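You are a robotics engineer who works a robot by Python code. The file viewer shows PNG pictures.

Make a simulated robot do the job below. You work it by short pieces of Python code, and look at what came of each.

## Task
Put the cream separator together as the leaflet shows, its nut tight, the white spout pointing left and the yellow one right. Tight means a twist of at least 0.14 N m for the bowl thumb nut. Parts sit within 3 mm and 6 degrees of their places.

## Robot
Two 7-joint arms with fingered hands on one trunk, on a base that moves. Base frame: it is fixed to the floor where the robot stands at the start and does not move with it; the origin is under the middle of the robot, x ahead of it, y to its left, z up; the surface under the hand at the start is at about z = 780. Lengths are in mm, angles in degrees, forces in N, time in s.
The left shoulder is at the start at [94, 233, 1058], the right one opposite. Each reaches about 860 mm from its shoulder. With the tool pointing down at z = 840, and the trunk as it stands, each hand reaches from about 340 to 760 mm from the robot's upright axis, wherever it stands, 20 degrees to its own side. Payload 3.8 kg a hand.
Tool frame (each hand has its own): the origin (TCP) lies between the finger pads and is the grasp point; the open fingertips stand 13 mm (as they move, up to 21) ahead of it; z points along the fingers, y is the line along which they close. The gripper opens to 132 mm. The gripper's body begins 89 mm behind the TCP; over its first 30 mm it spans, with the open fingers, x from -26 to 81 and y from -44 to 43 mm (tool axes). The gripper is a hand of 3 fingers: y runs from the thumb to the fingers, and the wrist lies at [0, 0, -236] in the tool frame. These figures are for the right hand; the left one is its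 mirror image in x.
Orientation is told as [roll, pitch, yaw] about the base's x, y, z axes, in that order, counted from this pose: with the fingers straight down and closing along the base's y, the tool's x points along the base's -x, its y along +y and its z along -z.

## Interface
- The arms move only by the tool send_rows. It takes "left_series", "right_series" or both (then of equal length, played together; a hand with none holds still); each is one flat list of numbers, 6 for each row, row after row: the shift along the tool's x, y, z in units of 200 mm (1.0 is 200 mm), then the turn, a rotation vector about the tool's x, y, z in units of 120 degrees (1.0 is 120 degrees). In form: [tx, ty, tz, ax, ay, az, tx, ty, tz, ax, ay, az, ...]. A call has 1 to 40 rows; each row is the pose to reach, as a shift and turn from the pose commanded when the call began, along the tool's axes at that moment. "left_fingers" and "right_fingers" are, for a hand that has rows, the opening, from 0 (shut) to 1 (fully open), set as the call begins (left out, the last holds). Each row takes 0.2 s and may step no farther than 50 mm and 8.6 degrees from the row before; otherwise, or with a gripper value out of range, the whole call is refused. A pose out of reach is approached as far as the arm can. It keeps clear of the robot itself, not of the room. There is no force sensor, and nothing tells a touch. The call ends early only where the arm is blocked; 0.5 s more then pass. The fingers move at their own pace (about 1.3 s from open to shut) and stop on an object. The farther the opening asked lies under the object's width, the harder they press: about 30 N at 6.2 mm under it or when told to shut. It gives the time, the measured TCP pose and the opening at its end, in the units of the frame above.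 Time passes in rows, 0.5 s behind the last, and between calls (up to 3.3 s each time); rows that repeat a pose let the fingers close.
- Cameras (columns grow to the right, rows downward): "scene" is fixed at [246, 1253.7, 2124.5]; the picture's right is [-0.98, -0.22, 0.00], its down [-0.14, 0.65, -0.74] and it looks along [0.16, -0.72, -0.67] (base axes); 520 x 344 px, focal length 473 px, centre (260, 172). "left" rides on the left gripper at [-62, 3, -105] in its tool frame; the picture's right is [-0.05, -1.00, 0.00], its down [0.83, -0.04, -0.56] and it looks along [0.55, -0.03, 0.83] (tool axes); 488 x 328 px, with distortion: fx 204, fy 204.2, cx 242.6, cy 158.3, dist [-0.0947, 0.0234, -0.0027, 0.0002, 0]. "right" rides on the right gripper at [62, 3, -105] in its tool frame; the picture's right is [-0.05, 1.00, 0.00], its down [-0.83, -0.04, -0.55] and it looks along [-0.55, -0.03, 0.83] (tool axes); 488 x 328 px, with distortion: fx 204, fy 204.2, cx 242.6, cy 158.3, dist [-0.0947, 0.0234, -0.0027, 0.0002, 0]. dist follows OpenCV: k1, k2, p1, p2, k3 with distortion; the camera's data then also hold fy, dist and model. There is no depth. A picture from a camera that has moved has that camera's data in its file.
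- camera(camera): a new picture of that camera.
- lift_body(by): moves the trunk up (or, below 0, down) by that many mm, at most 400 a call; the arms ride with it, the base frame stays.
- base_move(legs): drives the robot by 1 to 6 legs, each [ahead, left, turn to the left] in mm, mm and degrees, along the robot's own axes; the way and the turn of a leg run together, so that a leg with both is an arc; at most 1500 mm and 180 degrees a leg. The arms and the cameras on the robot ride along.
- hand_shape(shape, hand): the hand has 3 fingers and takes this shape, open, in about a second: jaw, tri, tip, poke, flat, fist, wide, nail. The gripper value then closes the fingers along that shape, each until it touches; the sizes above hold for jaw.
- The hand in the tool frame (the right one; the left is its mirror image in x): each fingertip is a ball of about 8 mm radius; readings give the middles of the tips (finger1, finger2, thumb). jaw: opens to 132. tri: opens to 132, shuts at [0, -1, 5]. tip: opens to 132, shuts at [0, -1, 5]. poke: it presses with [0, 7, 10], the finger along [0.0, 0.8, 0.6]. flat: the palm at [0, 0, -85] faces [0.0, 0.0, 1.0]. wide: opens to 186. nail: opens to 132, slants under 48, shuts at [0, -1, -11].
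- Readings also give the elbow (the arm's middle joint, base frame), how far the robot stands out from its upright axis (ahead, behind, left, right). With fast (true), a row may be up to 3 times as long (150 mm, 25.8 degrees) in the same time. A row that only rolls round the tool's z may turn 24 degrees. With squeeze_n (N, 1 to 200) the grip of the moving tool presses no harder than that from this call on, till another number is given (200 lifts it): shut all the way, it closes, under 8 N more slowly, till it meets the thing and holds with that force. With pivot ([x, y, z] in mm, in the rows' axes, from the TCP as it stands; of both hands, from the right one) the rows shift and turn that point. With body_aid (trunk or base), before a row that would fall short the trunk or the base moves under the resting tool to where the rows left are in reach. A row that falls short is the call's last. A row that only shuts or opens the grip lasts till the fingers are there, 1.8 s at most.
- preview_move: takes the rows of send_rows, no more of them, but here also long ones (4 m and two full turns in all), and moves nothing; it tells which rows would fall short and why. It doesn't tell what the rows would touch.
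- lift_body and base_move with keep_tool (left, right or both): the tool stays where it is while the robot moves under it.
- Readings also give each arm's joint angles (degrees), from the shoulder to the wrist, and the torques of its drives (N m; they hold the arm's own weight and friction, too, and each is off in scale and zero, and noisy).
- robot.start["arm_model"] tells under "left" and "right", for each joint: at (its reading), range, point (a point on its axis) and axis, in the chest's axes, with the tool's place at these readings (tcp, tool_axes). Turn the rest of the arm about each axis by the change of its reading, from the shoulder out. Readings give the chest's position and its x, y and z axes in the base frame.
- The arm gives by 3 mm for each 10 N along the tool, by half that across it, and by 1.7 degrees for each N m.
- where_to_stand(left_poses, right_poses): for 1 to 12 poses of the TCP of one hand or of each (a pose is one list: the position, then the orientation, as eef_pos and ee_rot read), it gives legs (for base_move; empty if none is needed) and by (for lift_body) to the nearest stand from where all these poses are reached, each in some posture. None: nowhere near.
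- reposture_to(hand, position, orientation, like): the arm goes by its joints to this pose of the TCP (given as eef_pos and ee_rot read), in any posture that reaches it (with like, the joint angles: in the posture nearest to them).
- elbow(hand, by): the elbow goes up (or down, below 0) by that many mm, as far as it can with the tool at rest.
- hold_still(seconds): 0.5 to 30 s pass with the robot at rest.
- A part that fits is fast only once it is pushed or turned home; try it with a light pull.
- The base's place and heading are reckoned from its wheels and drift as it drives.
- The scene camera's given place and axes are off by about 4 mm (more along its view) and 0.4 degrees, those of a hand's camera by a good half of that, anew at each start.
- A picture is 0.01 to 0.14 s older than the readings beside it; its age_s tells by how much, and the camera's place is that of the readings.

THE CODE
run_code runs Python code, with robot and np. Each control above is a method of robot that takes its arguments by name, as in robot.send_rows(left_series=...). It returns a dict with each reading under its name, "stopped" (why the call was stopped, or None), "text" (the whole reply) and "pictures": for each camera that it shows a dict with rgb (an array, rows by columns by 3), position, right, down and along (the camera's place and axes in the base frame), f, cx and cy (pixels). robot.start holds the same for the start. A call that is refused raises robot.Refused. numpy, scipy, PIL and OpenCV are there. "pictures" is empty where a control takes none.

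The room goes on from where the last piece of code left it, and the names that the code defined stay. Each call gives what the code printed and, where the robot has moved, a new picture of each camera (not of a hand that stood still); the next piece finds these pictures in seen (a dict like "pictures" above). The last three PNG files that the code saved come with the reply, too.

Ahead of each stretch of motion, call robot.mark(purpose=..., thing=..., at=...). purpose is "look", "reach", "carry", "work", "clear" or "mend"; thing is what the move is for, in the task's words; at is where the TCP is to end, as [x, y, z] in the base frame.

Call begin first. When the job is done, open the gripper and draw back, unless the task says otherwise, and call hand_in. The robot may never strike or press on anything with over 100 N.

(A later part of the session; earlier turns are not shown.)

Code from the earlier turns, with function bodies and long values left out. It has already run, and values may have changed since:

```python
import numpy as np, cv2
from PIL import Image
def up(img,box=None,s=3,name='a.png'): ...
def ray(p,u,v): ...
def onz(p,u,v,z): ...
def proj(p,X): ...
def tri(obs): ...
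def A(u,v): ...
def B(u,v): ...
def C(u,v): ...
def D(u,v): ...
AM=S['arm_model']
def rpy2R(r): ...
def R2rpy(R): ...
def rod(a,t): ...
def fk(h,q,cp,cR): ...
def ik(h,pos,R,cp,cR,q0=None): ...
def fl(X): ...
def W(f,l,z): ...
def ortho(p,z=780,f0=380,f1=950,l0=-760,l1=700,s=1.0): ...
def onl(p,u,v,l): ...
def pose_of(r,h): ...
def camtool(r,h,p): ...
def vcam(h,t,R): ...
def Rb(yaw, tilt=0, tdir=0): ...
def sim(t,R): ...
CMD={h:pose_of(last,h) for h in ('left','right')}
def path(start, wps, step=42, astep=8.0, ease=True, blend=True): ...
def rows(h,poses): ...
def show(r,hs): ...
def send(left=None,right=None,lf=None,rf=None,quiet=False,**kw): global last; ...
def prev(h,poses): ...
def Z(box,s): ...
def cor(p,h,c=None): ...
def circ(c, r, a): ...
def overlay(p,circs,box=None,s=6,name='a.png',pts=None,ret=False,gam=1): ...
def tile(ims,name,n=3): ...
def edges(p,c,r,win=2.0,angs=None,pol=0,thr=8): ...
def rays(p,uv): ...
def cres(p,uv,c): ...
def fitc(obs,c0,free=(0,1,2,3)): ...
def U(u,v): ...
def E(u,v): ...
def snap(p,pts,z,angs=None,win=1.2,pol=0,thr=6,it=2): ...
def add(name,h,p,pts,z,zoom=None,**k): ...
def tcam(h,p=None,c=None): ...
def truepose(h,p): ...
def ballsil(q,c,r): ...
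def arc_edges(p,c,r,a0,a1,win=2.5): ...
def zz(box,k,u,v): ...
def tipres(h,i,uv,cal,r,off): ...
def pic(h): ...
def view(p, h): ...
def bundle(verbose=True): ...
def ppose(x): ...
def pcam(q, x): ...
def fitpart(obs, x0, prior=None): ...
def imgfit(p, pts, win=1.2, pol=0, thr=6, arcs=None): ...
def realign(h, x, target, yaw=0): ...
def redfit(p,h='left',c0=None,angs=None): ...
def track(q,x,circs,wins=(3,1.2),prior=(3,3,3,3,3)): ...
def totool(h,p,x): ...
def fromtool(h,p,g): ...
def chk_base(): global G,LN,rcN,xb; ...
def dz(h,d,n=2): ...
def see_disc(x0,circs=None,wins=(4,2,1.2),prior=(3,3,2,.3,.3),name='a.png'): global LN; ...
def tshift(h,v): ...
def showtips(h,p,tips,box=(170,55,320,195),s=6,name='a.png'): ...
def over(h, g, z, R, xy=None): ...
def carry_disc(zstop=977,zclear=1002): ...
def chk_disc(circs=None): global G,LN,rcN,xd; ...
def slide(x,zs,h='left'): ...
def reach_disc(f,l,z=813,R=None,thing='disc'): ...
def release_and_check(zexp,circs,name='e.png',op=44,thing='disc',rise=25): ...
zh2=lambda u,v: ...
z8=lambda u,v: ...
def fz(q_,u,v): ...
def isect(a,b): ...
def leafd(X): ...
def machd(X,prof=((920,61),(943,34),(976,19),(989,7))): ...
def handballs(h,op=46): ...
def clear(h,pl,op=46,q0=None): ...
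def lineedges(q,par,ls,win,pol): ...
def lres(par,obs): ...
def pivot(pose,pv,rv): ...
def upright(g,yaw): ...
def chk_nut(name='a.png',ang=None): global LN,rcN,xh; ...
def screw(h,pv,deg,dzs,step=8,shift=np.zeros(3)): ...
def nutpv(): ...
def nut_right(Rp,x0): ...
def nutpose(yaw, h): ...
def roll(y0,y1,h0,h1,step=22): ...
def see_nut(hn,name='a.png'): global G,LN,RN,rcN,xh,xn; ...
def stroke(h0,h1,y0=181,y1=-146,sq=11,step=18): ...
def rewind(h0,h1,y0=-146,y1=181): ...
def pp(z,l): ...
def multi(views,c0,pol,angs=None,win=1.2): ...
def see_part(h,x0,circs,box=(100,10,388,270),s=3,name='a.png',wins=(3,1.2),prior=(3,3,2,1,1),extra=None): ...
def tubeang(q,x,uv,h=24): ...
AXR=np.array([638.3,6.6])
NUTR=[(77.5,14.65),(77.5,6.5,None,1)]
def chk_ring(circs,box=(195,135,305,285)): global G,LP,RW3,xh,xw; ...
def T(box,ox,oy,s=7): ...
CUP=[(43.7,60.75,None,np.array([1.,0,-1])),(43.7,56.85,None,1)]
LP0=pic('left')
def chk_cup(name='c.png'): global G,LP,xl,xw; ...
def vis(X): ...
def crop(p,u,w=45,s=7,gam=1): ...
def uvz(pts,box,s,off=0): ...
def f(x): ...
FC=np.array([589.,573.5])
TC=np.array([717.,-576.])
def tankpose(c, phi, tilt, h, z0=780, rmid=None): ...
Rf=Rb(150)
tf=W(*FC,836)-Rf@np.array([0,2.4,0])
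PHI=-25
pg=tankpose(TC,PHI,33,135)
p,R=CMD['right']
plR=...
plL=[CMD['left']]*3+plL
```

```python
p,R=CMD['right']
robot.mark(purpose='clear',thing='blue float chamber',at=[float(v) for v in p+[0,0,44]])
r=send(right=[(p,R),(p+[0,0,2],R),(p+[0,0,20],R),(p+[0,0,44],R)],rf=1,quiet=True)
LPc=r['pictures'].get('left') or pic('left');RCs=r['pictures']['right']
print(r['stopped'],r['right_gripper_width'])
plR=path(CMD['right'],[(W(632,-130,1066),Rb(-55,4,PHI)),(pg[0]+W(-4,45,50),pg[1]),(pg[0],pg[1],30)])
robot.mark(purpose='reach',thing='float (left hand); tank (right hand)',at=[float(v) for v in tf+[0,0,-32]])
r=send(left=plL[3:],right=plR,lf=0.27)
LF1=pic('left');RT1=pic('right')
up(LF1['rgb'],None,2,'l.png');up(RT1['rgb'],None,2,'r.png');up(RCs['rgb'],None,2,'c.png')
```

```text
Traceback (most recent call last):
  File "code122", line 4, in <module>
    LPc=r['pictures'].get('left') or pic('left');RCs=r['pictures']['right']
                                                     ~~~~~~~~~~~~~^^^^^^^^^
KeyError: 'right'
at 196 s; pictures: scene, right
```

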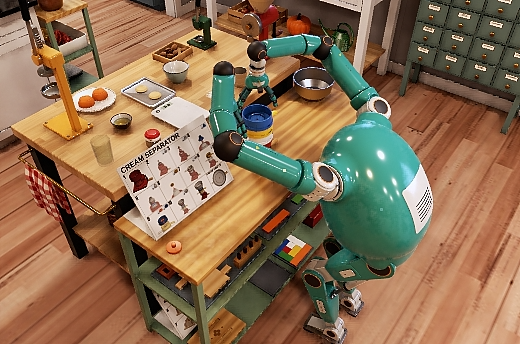

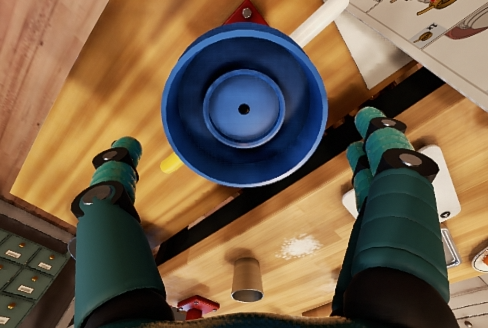

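```python
RCs=pic('right');LPc=pic('left')
xcR,pts=track(cor(RCs,'right'),[639,5.5,984,0,0],CUP,wins=(3,1.2),prior=(3,3,3,2,2))
xcL,pts=track(cor(LPc,'left'),[639,5.5,984.2,0,0],CUP,wins=(2,1.),prior=(2,2,.01,.5,.5))
assert abs(xcR[2]-984)<2.5 and np.hypot(*xcR[3:])<1.5
plR=path(CMD['right'],[(W(632,-130,1066),Rb(-55,4,PHI)),(pg[0]+W(-4,45,50),pg[1]),(pg[0],pg[1],30)])
robot.mark(purpose='reach',thing='float (left hand); tank (right hand)',at=[float(v) for v in tf+[0,0,-32]])
r=send(left=plL[3:],right=plR,lf=0.27)
LF1=pic('left');RT1=pic('right')
up(LF1['rgb'],None,2,'l.png');up(RT1['rgb'],None,2,'r.png')
```

```text
part [638.47   4.56 984.46   0.01   0.1 ] [(51, 0.21), (60, 0.19)]
part [639.48   6.03 984.2   -0.01  -0.35] [(49, 0.29), (45, 0.25)]
left fl [589.42 575.56 833.5 ] rpy [  0.    0.2 125.5] w 34.9 err(fl) [-0.78 -0.02 -2.5 ] rot [-0.16 -0.12  0.2 ]
  q [120.9, 105.1, -105.5, 87.2, -73.7, 75.9, 60.9] tau [7.45, 2.89, 6.52, -1.71, 0.14, 0.05, 0.02]
  tips [[-12.4, 26.0, 5.5], [12.0, 26.3, 4.8], [0.1, -27.3, 4.0]]
right fl [ 616.45 -529.23  920.2 ] rpy [  33.2    0.  -139.6] w 131.3 err(fl) [ 0.18 -0.2   1.01] rot [-0.15 -0.13  0.1 ]
  q [139.4, 132.7, -107.1, 120.2, 74.4, -69.0, 47.0] tau [2.74, -4.96, 4.77, -0.51, -0.41, 0.52, 0.12]
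  tips [[12.4, 73.7, 5.6], [-12.1, 73.8, 5.6], [-0.2, -74.3, 3.6]]
stopped None t 199.6 base [132.9, -51.7, -21.4] chest [178.4, -71.4, 1051.6]
at 200 s; pictures: scene, right, left, l.png, r.png
```

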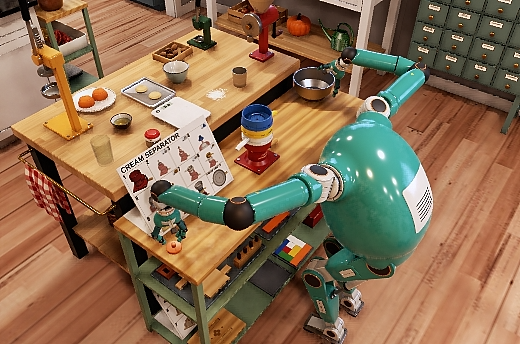

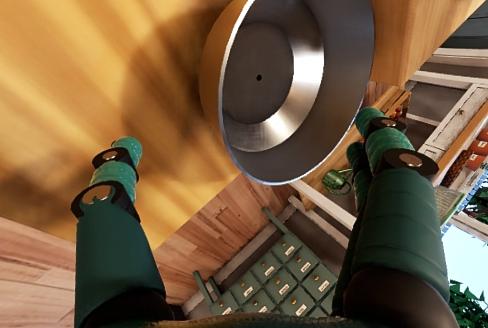

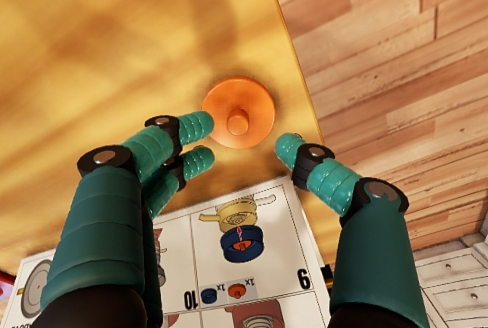

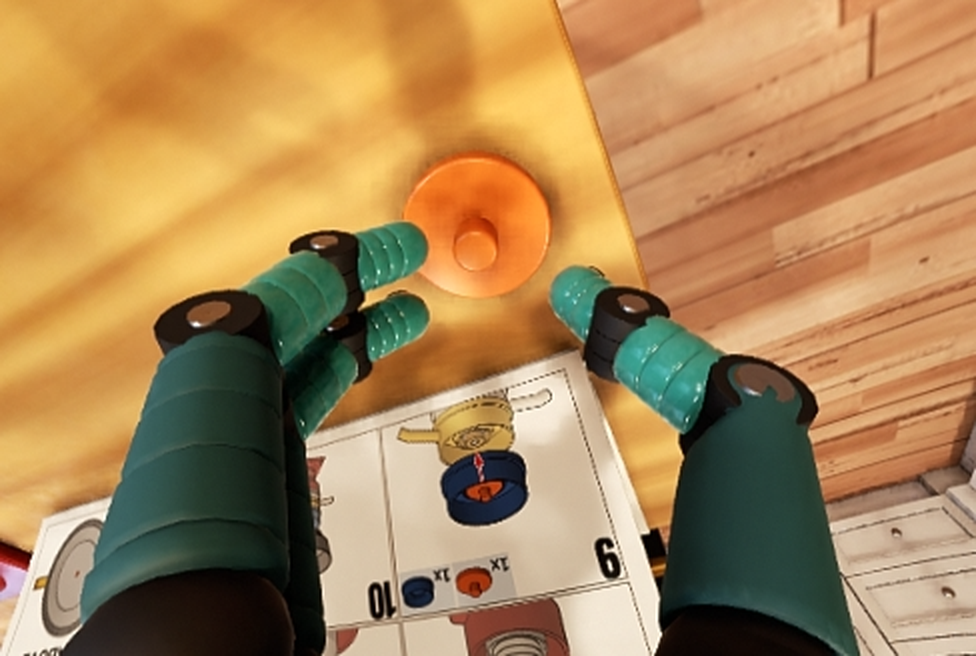

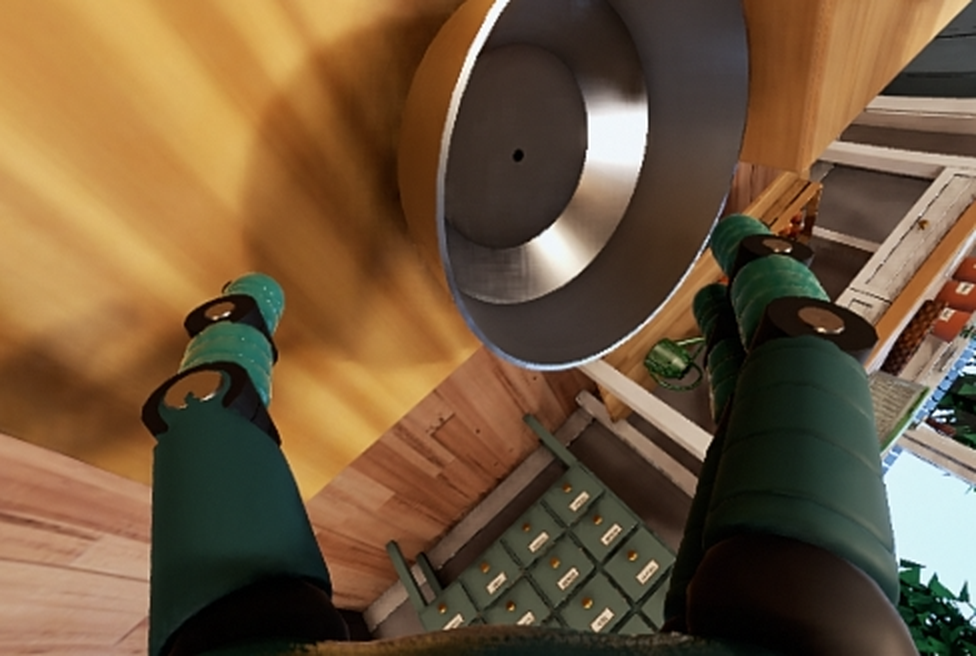

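```python
q1=cor(LF1,'left')
ORG=np.array([.3,-1.,-.3])
uvo=edges(q1,[*FC,789],28.3,4,None,0);c,e=fitc([(q1,uvo)],[*FC,789,28.3],(0,1,3));uvo=edges(q1,c[:3],c[3],1.5,None,0);c,e=fitc([(q1,uvo)],c,(0,1,3));print(c,e,len(uvo))
a1=overlay(q1,[list(c),[c[0],c[1],780,c[3]],[c[0],c[1],805,7.7],[c[0],c[1],791,7.7]],box=(195,70,285,160),s=9,ret=True)
a2=overlay(q1,[],box=(195,70,285,160),s=9,ret=True)
a3=overlay(q1,[],box=(190,190,280,310),s=7,ret=True)[::-1,::-1]
tile([a1,a2],'a.png');Image.fromarray(a3).save('b.png')
```

```text
[588.56 569.97 789.    27.96] 0.19682265310427696 55
at 200 s; pictures: a.png, b.png
```

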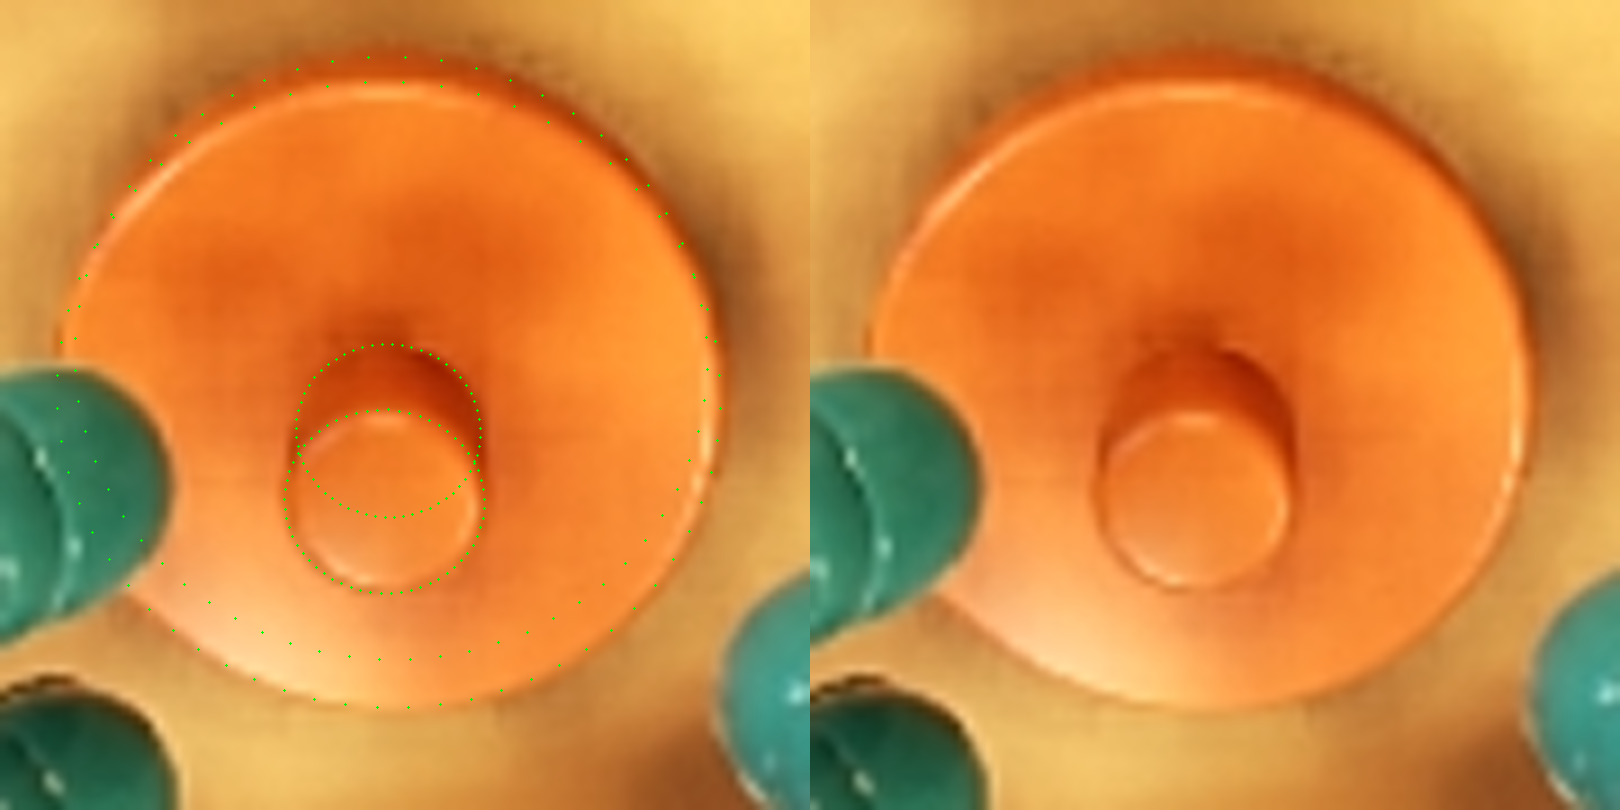

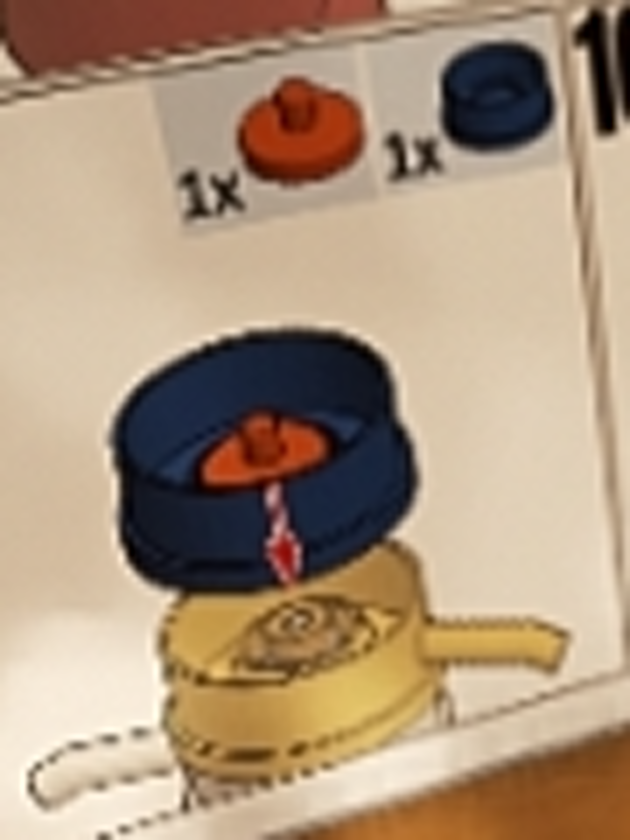

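```python
FLO=[(9.5,28.0,None,0),(25,7.8,None,0)]
xf,GF,LF1=see_part('left',[588.56,569.97,780,0,0],FLO,box=(180,60,310,190),s=6,wins=(1.2,1.),prior=(3,3,.01,.01,.01))
t=tshift('left',GF[0]-np.array([0,2.4,25.3]));print(fl(t[0]))
p,R=CMD['left']
d=t[0]-p
pl=[(p+d*[.7,.7,.3],R),(p+d*[1,1,.7],R),(t[0],R)]
r=send(left=pl,lf=0.27)
xf,GF,LF2=see_part('left',xf,FLO,box=(180,80,310,210),s=6,wins=(2,1.),prior=(3,3,.01,.01,.01))
```

```text
part [588.25 569.85 780.    -0.    -0.  ] [(54, 0.26), (57, 0.42)]
in tool (array([-0.23,  4.57, 54.34]), array([ 0.,  0., -1.]))
a.png box (180, 60, 310, 190) s 6
[588.92 573.81 806.96]
left fl [588.69 572.36 806.  ] rpy [  0.1   0.2 125.5] w 35.1 err(fl) [-0.23 -1.45 -0.96] rot [-0.22 -0.03  0.2 ]
  q [117.7, 104.0, -106.6, 87.8, -73.4, 71.3, 61.2] tau [6.65, 3.25, 5.79, -1.75, 0.21, 0.06, -0.04]
  tips [[-12.4, 26.0, 5.5], [11.9, 25.7, 5.3], [0.1, -27.3, 4.0]]
stopped None t 200.5 base [132.9, -51.7, -21.4] chest [178.4, -71.5, 1051.6]
part [588.76 570.38 780.    -0.    -0.  ] [(43, 0.46), (48, 0.47)]
in tool (array([-0.6 ,  2.09, 26.05]), array([ 0.,  0., -1.]))
a.png box (180, 80, 310, 210) s 6
at 201 s; pictures: scene, left, a.png
```

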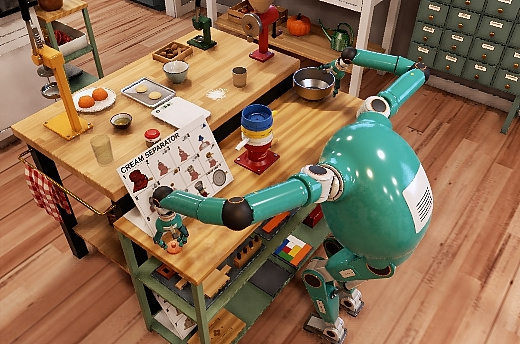

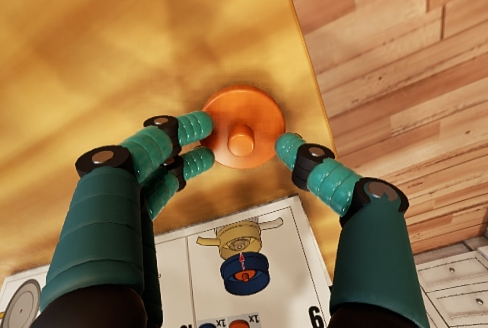

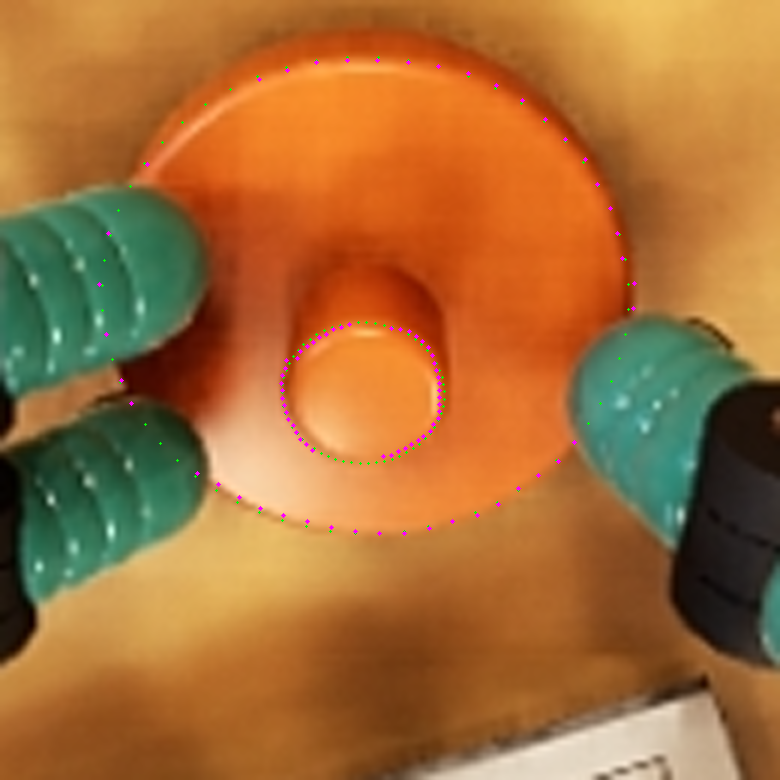

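```python
t=tshift('left',[-0.4,0,1.6])
r=send(left=[t,t,t,t],lf=0,squeeze_n=7)
xf,GF,LF3=see_part('left',xf,FLO[:1],box=(180,80,310,210),s=6,wins=(2,1.),prior=(3,3,.01,.01,.01))
```

```text
left fl [588.6  572.32 806.7 ] rpy [  0.    0.2 125.5] w 8.6 err(fl) [ 0.03 -1.7   1.34] rot [-0.16 -0.12  0.2 ]
  q [117.6, 104.2, -106.5, 88.0, -73.5, 71.2, 61.3] tau [5.49, 3.63, 4.29, -1.52, -0.09, -0.08, 0.02]
  tips [[-11.8, 9.7, 4.5], [12.0, 9.3, 5.2], [0.3, -15.7, 4.4]]
stopped None t 206.8 base [132.9, -51.8, -21.4] chest [177.9, -71.8, 1051.6]
part [588.77 570.95 780.    -0.    -0.  ] [(26, 0.24)]
in tool (array([ 0.8 ,  1.69, 26.4 ]), array([ 0., -0., -1.]))
a.png box (180, 80, 310, 210) s 6
at 207 s; pictures: scene, left, a.png
```

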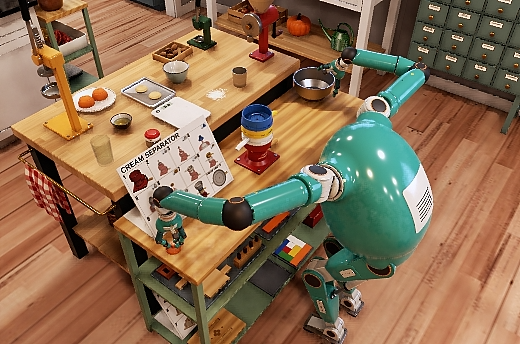

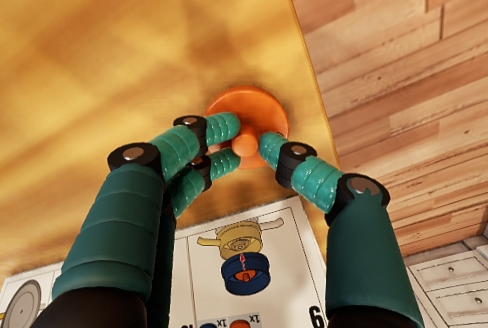

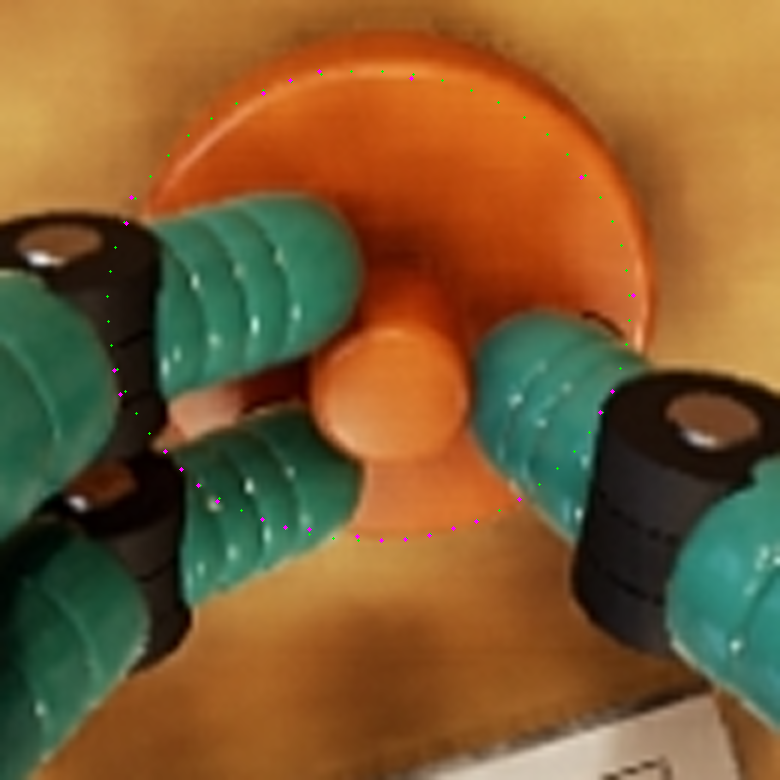

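```python
GF=(np.array([-0.5,-0.3,26.0]),np.array([0,0,-1.]))
FLO2=[(9.5,28.0,None,0),(25,7.8,None,0)]
xf,GF,LF3=see_part('left',GF,FLO2,box=(180,80,310,210),s=6,wins=(1.5,1.),prior=(3,3,.01,.5,.5))
AXL=(639.5,6.2)
Rfm=upright(GF,100);p0=CMD['left'][0]
pl=path(CMD['left'],[(p0+W(-3,0,25),CMD['left'][1],14),(W(570,520,890),Rb(145),30),(W(590,330,1020),Rb(122)),(W(625,110,1078),Rb(104)),(over('left',GF,1046,Rfm,xy=AXL),Rfm,34),(over('left',GF,1013,Rfm,xy=AXL),Rfm,16)])
print(len(pl));clear('left',pl[::3]+pl[-1:],op=10)
print([ (fl(p_+R_@GF[0]).round()).tolist() for p_,R_ in pl[-8:]])
```

```text
part [588.66 572.98 780.39  -0.23   1.3 ] [(37, 0.41), (53, 0.53)]
in tool (array([-0.31, -0.02, 26.  ]), array([-0.01, -0.02, -1.  ]))
a.png box (180, 80, 310, 210) s 6
22
[588. 574. 814.] leaf hand/arm 41.0 149.0 mach 455.0 492.0 fmax 630.0 q [ 118.  104. -106.   88.  -74.   72.   61.] 0.0
[576. 540. 868.] leaf hand/arm 79.0 188.0 mach 423.0 477.0 fmax 617.0 q [ 124.  108. -101.   96.  -76.   82.   65.] 0.0
[577. 453. 936.] leaf hand/arm 109.0 222.0 mach 347.0 431.0 fmax 620.0 q [132. 106. -95. 106. -73.  92.  71.] 0.0
[ 588.  351. 1005.] leaf hand/arm 132.0 253.0 mach 268.0 389.0 fmax 635.0 q [140.  94. -89. 107. -66. 100.  75.] 0.0
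[ 605.  237. 1045.] leaf hand/arm 136.0 268.0 mach 190.0 335.0 fmax 655.0 q [145.  77. -86. 102. -61. 100.  79.] 0.0
[ 623.  120. 1074.] leaf hand/arm 138.0 282.0 mach 116.0 305.0 fmax 676.0 q [148.  57. -84.  89. -59. 101.  78.] 0.0
[ 637.   21. 1072.] leaf hand/arm 176.0 285.0 mach 70.0 276.0 fmax 690.0 q [149.  41. -84.  76. -60. 100.  77.] 0.0
[ 639.    6. 1039.] leaf hand/arm 177.0 267.0 mach 38.0 245.0 fmax 692.0 q [147.  39. -85.  78. -61.  96.  78.] 0.0
[ 639.    6. 1039.] leaf hand/arm 177.0 267.0 mach 38.0 245.0 fmax 692.0 q [147.  39. -85.  78. -61.  96.  78.] 0.0
[[617.0, 159.0, 1039.0], [623.0, 120.0, 1048.0], [628.0, 85.0, 1050.0], [633.0, 52.0, 1049.0], [637.0, 22.0, 1046.0], [639.0, 7.0, 1036.0], [640.0, 6.0, 1021.0], [640.0, 6.0, 1013.0]]
at 207 s; pictures: a.png
```

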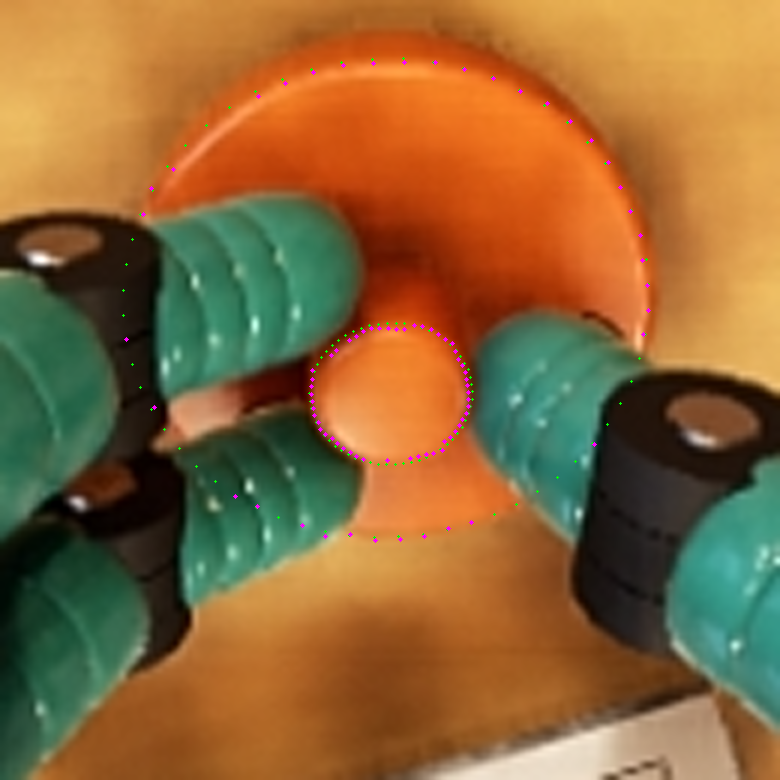

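```python
GF=(np.array([-0.3,-0.2,26.0]),np.array([0,0,-1.]))
Rfm=Rb(100)
pl=path(CMD['left'],[(p0+W(-3,0,25),CMD['left'][1],14),(W(570,520,890),Rb(145),30),(W(590,330,1020),Rb(122)),(W(625,110,1080),Rb(104)),(over('left',GF,1048,Rfm,xy=AXL),Rfm,34),(over('left',GF,1014,Rfm,xy=AXL),Rfm,16)])
robot.mark(purpose='carry',thing='float',at=[float(v) for v in over('left',GF,999,Rfm,xy=AXL)])
r=send(left=pl)
xf,GF,LF4=see_part('left',GF,FLO2,box=(180,80,310,210),s=6,wins=(1.5,1.),prior=(3,3,1,2,2))
q4_=cor(LF4,'left')
xc,pts=track(q4_,[639,6,984.2,0,0],[(43.7,60.75,None,0),(43.7,56.85,None,1)],wins=(3,1.2),prior=(3,3,1,.3,.3))
overlay(pcam(q4_,xc),[[0,0,43.7,60.75],[0,0,43.7,56.85],[0,0,19,33],[0,0,19,30]],box=(120,20,368,260),s=4,pts=pts,name='b.png')
```

```text
left fl [ 637.72    5.81 1041.1 ] rpy [ 0.   0.3 75.5] w 7.1 err(fl) [-1.64 -0.06  1.1 ] rot [-0.29  0.08  0.2 ]
  q [146.8, 39.3, -84.3, 77.9, -60.7, 96.3, 78.4] tau [15.51, 6.12, 5.95, -2.5, 0.2, -0.03, 0.04]
  tips [[-11.8, 9.7, 4.5], [11.5, 6.7, 5.2], [-0.4, -14.8, 3.9]]
stopped None t 211.7 base [132.9, -51.8, -21.4] chest [178.5, -71.5, 1051.8]
part [ 638.83    4.95 1013.4    -2.32    0.41] [(38, 0.24), (49, 0.18)]
in tool (array([-0.05, -0.85, 25.89]), array([-0.01,  0.04, -1.  ]))
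a.png box (180, 80, 310, 210) s 6
part [639.92   6.06 983.27  -0.1   -0.08] [(50, 0.33), (48, 0.22)]
b.png box (120, 20, 368, 260) s 4
at 212 s; pictures: scene, left, a.png, b.png
```

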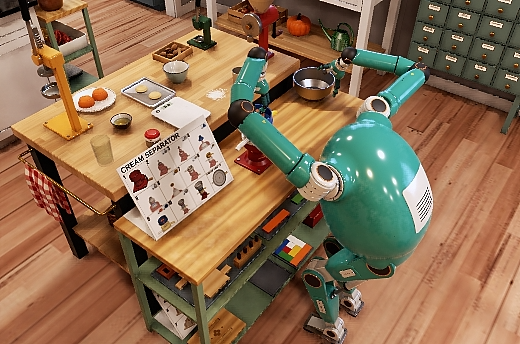

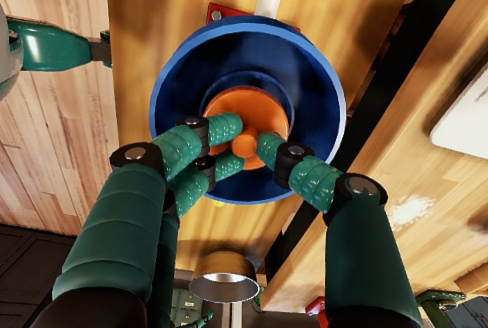

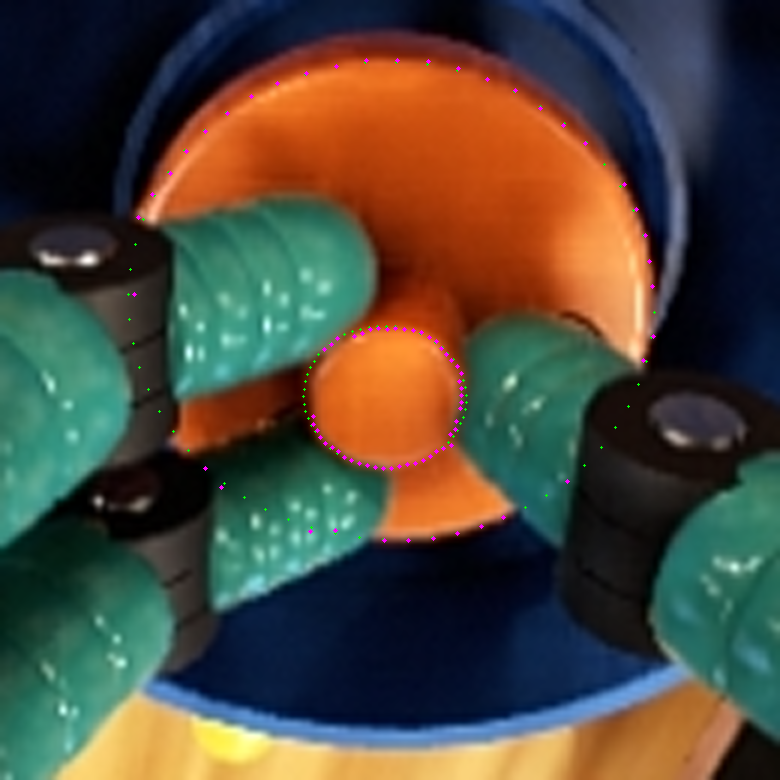

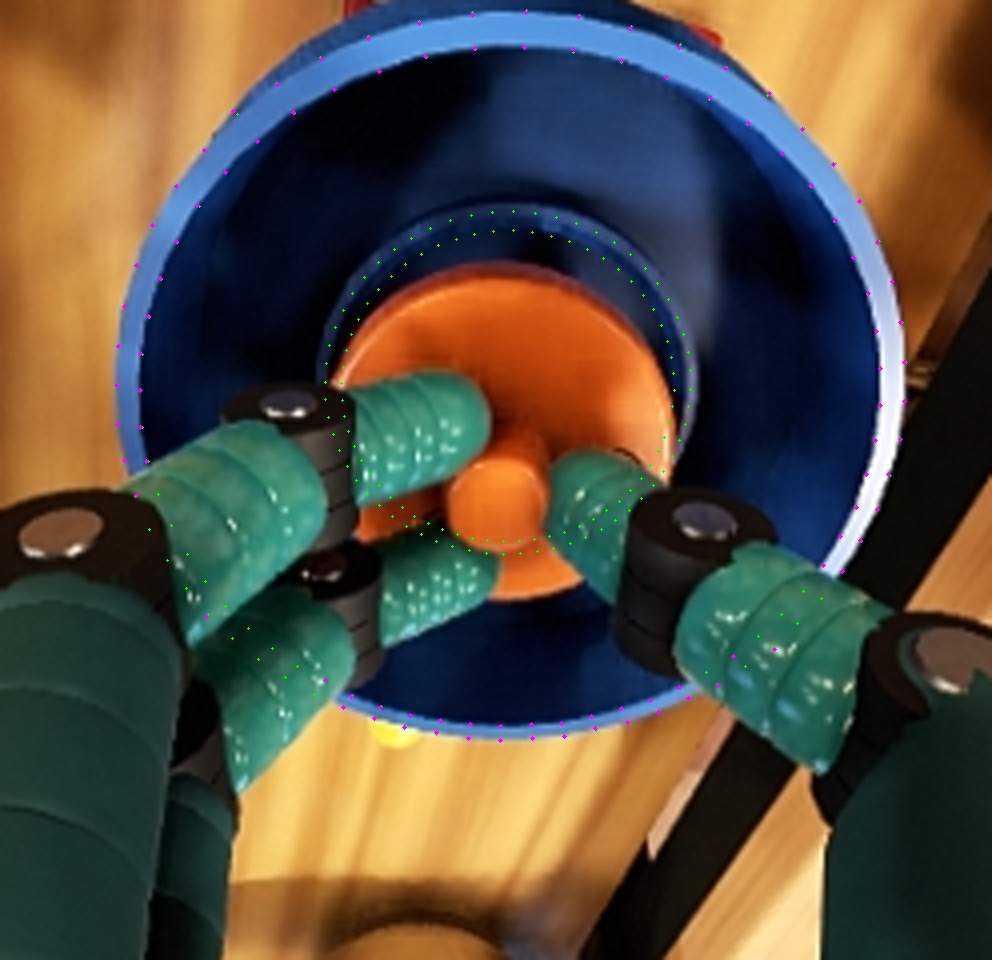

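```python
qa=pcam(cor(RCs,'right'),xcR);qb=pcam(cor(LPc,'left'),xcL);qc=pcam(q4_,xc)
for nm,qq in (('R',qa),('L',qb)):
    for h0 in (14.5,):
        uv=edges(qq,[0,0,h0],4,2.5,None,1,thr=4);c,e=fitc([(qq,uv)],[0,0,h0,4],(2,3));uv=edges(qq,c[:3],c[3],1,None,1,thr=4);c,e=fitc([(qq,uv)],c,(2,3));print(nm,'hole',c,e,len(uv))
    uv=edges(qq,[0,0,19],34,1.5,None,-1,thr=3);c,e=fitc([(qq,uv)],[0,0,19,34],(2,3));print(nm,'tray outer',c,e,len(uv))
    uv=edges(qq,[0,0,19],31,1.5,None,1,thr=3);c,e=fitc([(qq,uv)],[0,0,19,31],(2,3));print(nm,'tray inner',c,e,len(uv))
cs_=[[0,0,19,34.2],[0,0,19,31],[0,0,14,4],[0,0,14,31]]
tile([overlay(qa,cs_,box=(195,60,295,160),s=7,ret=True),overlay(qb,cs_,box=(215,215,285,285),s=10,ret=True)],'a.png')
```

```text
R hole [ 0.    0.   11.19  4.94] 0.09786966873075048 60
R tray outer [ 0.    0.   19.27 34.37] 0.1125920869545437 60
R tray inner [ 0.    0.   17.68 30.36] 0.16234853859310303 36
L hole [ 0.    0.   11.34  4.75] 0.10171731412104172 60
L tray outer [ 0.    0.   19.8  33.76] 0.34645252991861686 44
L tray inner [ 0.    0.   17.82 29.66] 0.15452091422984307 43
at 212 s; pictures: a.png
```

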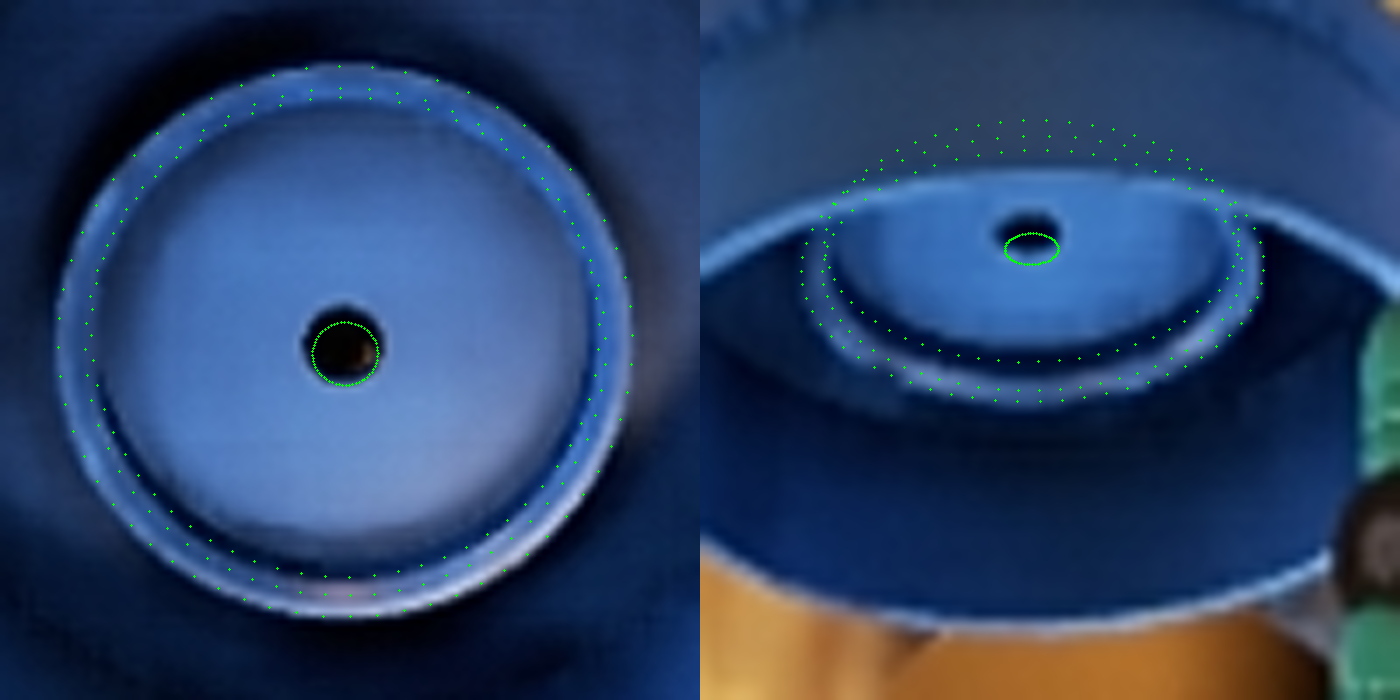

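```python
p,R=CMD['left']
d=W(1.0,1.0,0)
r=send(left=[(p+d+[0,0,-6],R),(p+d+[0,0,-12],R),(p+d+[0,0,-16.5],R),(p+d+[0,0,-19],R)])
xf,GF,LF5=see_part('left',GF,FLO2,box=(180,80,310,210),s=6,wins=(1.5,1.),prior=(3,3,1,2,2))
q5_=cor(LF5,'left')
xc,pts=track(q5_,[639.5,6,983.7,0,0],[(43.7,60.75,None,0),(43.7,56.85,None,1)],wins=(3,1.2),prior=(3,3,1,.3,.3))
print('float rel cup',xf[:3]-xc[:3])
```

```text
left fl [ 639.59    7.   1022.4 ] rpy [ 0.   0.3 75.5] w 7.1 err(fl) [-0.76  0.13  1.4 ] rot [-0.29  0.08  0.2 ]
  q [145.2, 39.7, -84.8, 79.9, -61.7, 94.4, 79.0] tau [14.28, 5.08, 5.32, -2.65, 0.05, 0.0, -0.06]
  tips [[-12.0, 9.3, 5.0], [11.5, 6.7, 5.2], [-0.4, -14.8, 3.9]]
stopped None t 212.9 base [132.9, -51.7, -21.4] chest [178.3, -71.3, 1051.8]
part [640.35   7.32 996.61  -1.68  -0.08] [(40, 0.26), (49, 0.27)]
in tool (array([-0.09, -0.75, 26.03]), array([ 0.  ,  0.03, -1.  ]))
a.png box (180, 80, 310, 210) s 6
part [639.96   7.11 984.45  -0.08  -0.08] [(48, 0.26), (49, 0.23)]
float rel cup [ 0.39  0.21 12.16]
at 213 s; pictures: scene, left, a.png
```

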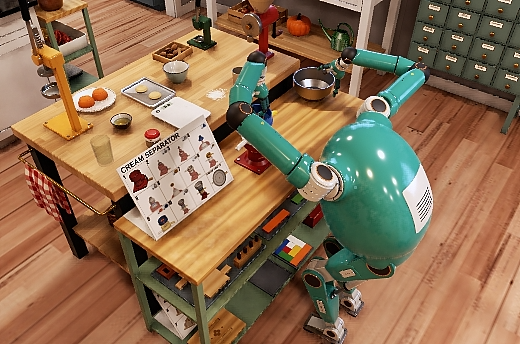

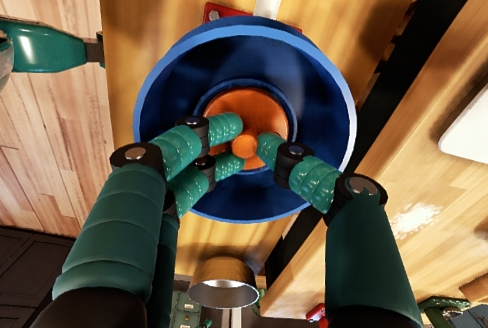

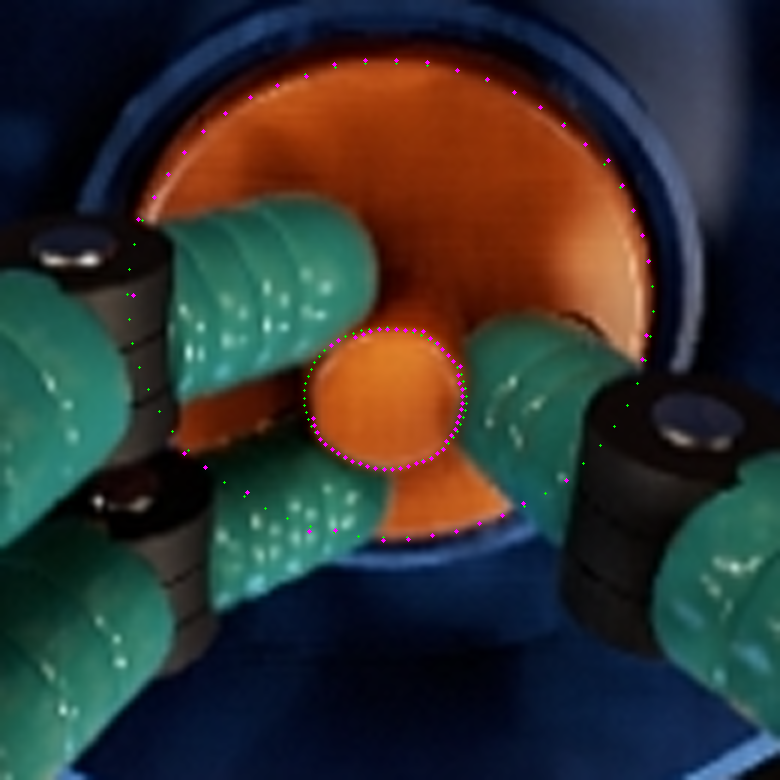

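```python
p,R=CMD['left']
robot.mark(purpose='clear',thing='float',at=[float(v) for v in p+[0,0,40]])
r=send(left=[(p+[0,0,-.5],R),(p+[0,0,-.5],R),(p+[0,0,5],R),(p+[0,0,22],R),(p+[0,0,40],R)],lf=0.24,squeeze_n=30)
xf,_,LF6=see_part('left',[639.8,6.5,995.8,0,0],FLO2,box=(180,60,310,190),s=6,wins=(2,1.),prior=(3,3,1,2,2))
q6_=cor(LF6,'left')
xc,pts=track(q6_,[639.5,6,983.7,0,0],[(43.7,60.75,None,0),(43.7,56.85,None,1)],wins=(3,1.2),prior=(3,3,1,.3,.3))
print('float rel cup',xf[:3]-xc[:3])
```

```text
left fl [ 639.78    8.74 1061.5 ] rpy [ 0.   0.3 75.4] w 30.8 err(fl) [-0.57  1.87  0.5 ] rot [-0.29  0.08  0.1 ]
  q [148.1, 39.0, -83.3, 75.0, -60.0, 99.0, 76.9] tau [14.93, 5.74, 5.43, -2.36, 0.05, 0.01, 0.05]
  tips [[-11.9, 23.3, 4.8], [11.6, 22.9, 4.9], [-0.6, -24.6, 4.0]]
stopped None t 215.9 base [132.9, -51.8, -21.4] chest [178.5, -71.4, 1051.8]
part [641.91   4.98 995.89  -2.15   2.78] [(23, 0.2), (21, 0.42)]
in tool (array([ 2.63, -1.39, 65.6 ]), array([-0.05,  0.03, -1.  ]))
a.png box (180, 60, 310, 190) s 6
part [640.53   6.19 984.16  -0.07  -0.16] [(50, 0.28), (47, 0.2)]
float rel cup [ 1.38 -1.21 11.73]
at 216 s; pictures: scene, left, a.png
```

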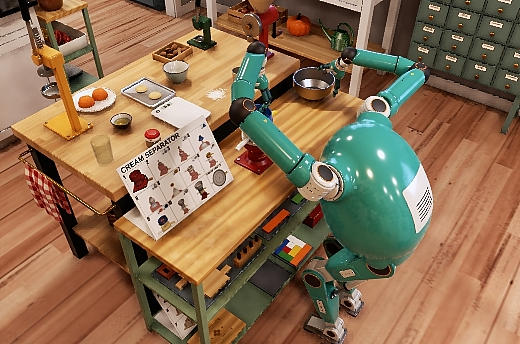

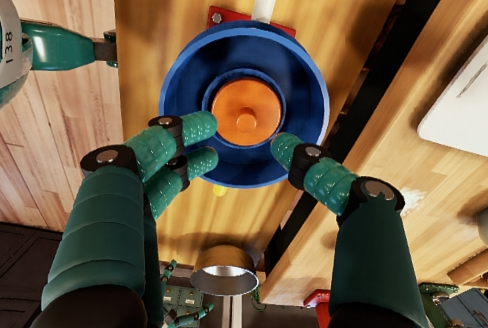

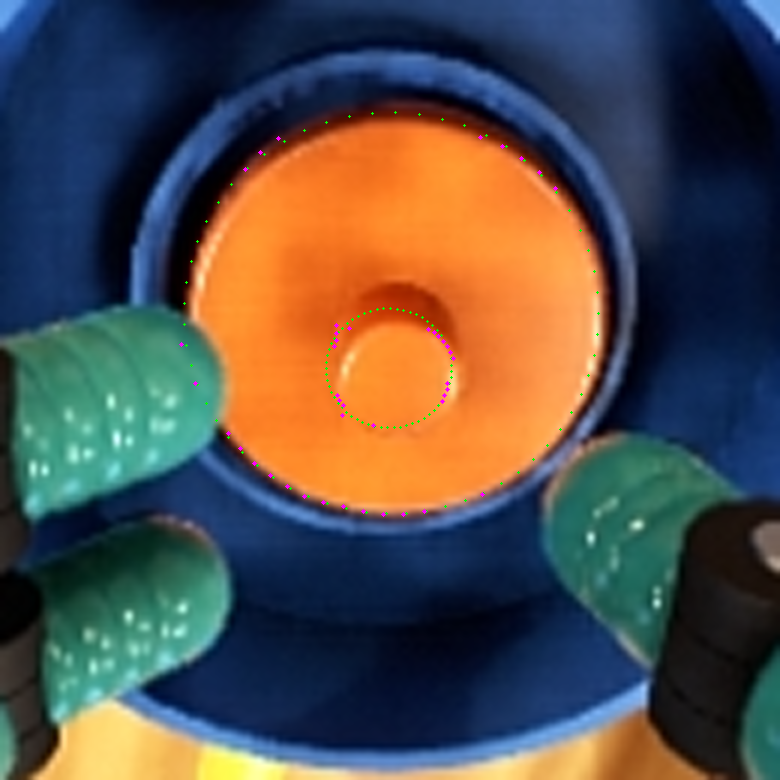

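```python
qq=pcam(q6_,xc)
ORA=np.array([-.7,-.7,0])
c=np.array([1.5,-1.5,21.2,27.7])
for w in (2.5,1.2):
    uv=edges(qq,c[:3],c[3],w,None,ORA);c,e=fitc([(qq,uv)],c,(0,1,3))
print('disc top',c,e,len(uv))
kn=uvz([(338,378),(352,338),(400,318),(445,338),(462,378),(445,418),(400,435),(355,418)],(180,60),6)
ck,e=fitc([(qq,kn)],[1,-1,36.7,7.7],(0,1,3));print('knob',ck,e)
ct2=np.array([0,0,19.4,34.3]);uv2=edges(qq,ct2[:3],ct2[3],1.5,None,-1,thr=3);ct2,e=fitc([(qq,uv2)],ct2,(0,1,3));print('tray',ct2,e,len(uv2))
overlay(qq,[list(c),list(ck),list(ct2)],box=(190,60,300,160),s=8,pts=uv)
```

```text
disc top [ 1.98 -1.29 21.2  28.17] 0.17173348233424823 54
knob [ 2.11 -0.77 36.7   7.84] 0.1497155797431723
tray [-0.04 -0.13 19.4  34.39] 0.10553758542486912 57
a.png box (190, 60, 300, 160) s 8
at 216 s; pictures: a.png
```

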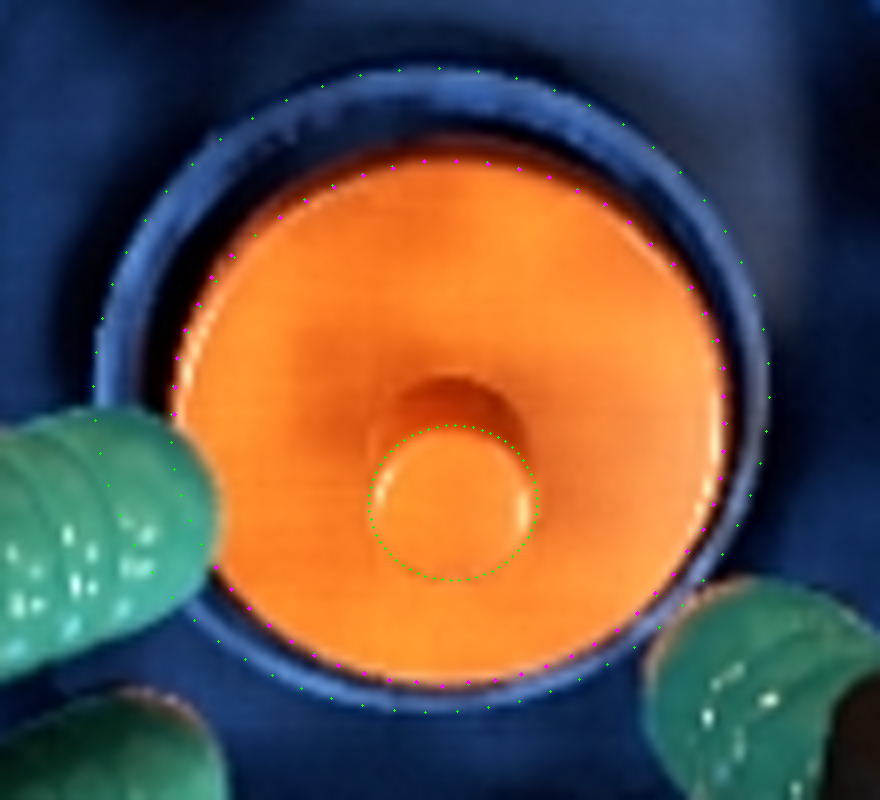

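```python
qL0=cor(LP0,'left')
print(NUTR if 'NUTR' in globals() else None)
c=np.array([639,6,987.5,15.])
nt=uvz([(253,440),(275,415),(312,408),(350,416),(372,440)],(195,160),6)
for z_ in (987.5,988.5):
    c,e=fitc([(qL0,nt)],[639,6,z_,15],(0,1,3));print('nut top',c,e)
    uv=edges(qL0,[c[0],c[1],z_],6.5,2,None,np.array([0,0,-1.]),thr=3);c2,e=fitc([(qL0,uv)],[c[0],c[1],z_,6.5],(0,1,3));print('hole',c2,e,len(uv))
uv=edges(qL0,[639,6,991.9],60.75,1.5);print('yellow',fitc([(qL0,uv)],[639,6,991.9,60.75],(0,1,3)))
qL1=cor(LPc,'left');uv=edges(qL1,[639.4,6,1027.9],56.85,1.5,None,1);print('cup in',fitc([(qL1,uv)],[639,6,1027.9,56.85],(0,1,3)))
uv=edges(qL1,[639.4,6,1027.9],60.75,1.5,None,np.array([1.,0,-1]));print('cup out',fitc([(qL1,uv)],[639,6,1027.9,60.75],(0,1,3)))
print(fl(LP0['position']),fl(LPc['position']),LP0['along'],LPc['along'])
overlay(qL0,[list(c),list(c2)],box=(225,210,275,250),s=16)
```

```text
[(77.5, 14.65), (77.5, 6.5, None, 1)]
nut top [638.02   5.8  987.5   15.36] 0.07656308987227127
hole [638.35   6.16 987.5    4.63] 0.5208888954455931 53
nut top [637.91   7.19 988.5   15.28] 0.07656305694842365
hole [638.27   7.64 988.5    4.58] 0.4735141530183873 53
yellow (array([639.06,   6.07, 991.9 ,  60.06]), 0.14392774775015377)
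cup in (array([ 638.95,    6.03, 1027.9 ,   56.21]), 0.2012694653326167)
cup out (array([ 639.63,    5.94, 1027.9 ,   60.65]), 0.24935410356337367)
[ 618.11  276.26 1184.  ] [ 617.93  276.18 1184.4 ] [-0.2  -0.52 -0.83] [-0.2  -0.52 -0.83]
a.png box (225, 210, 275, 250) s 16
at 216 s; pictures: a.png
```

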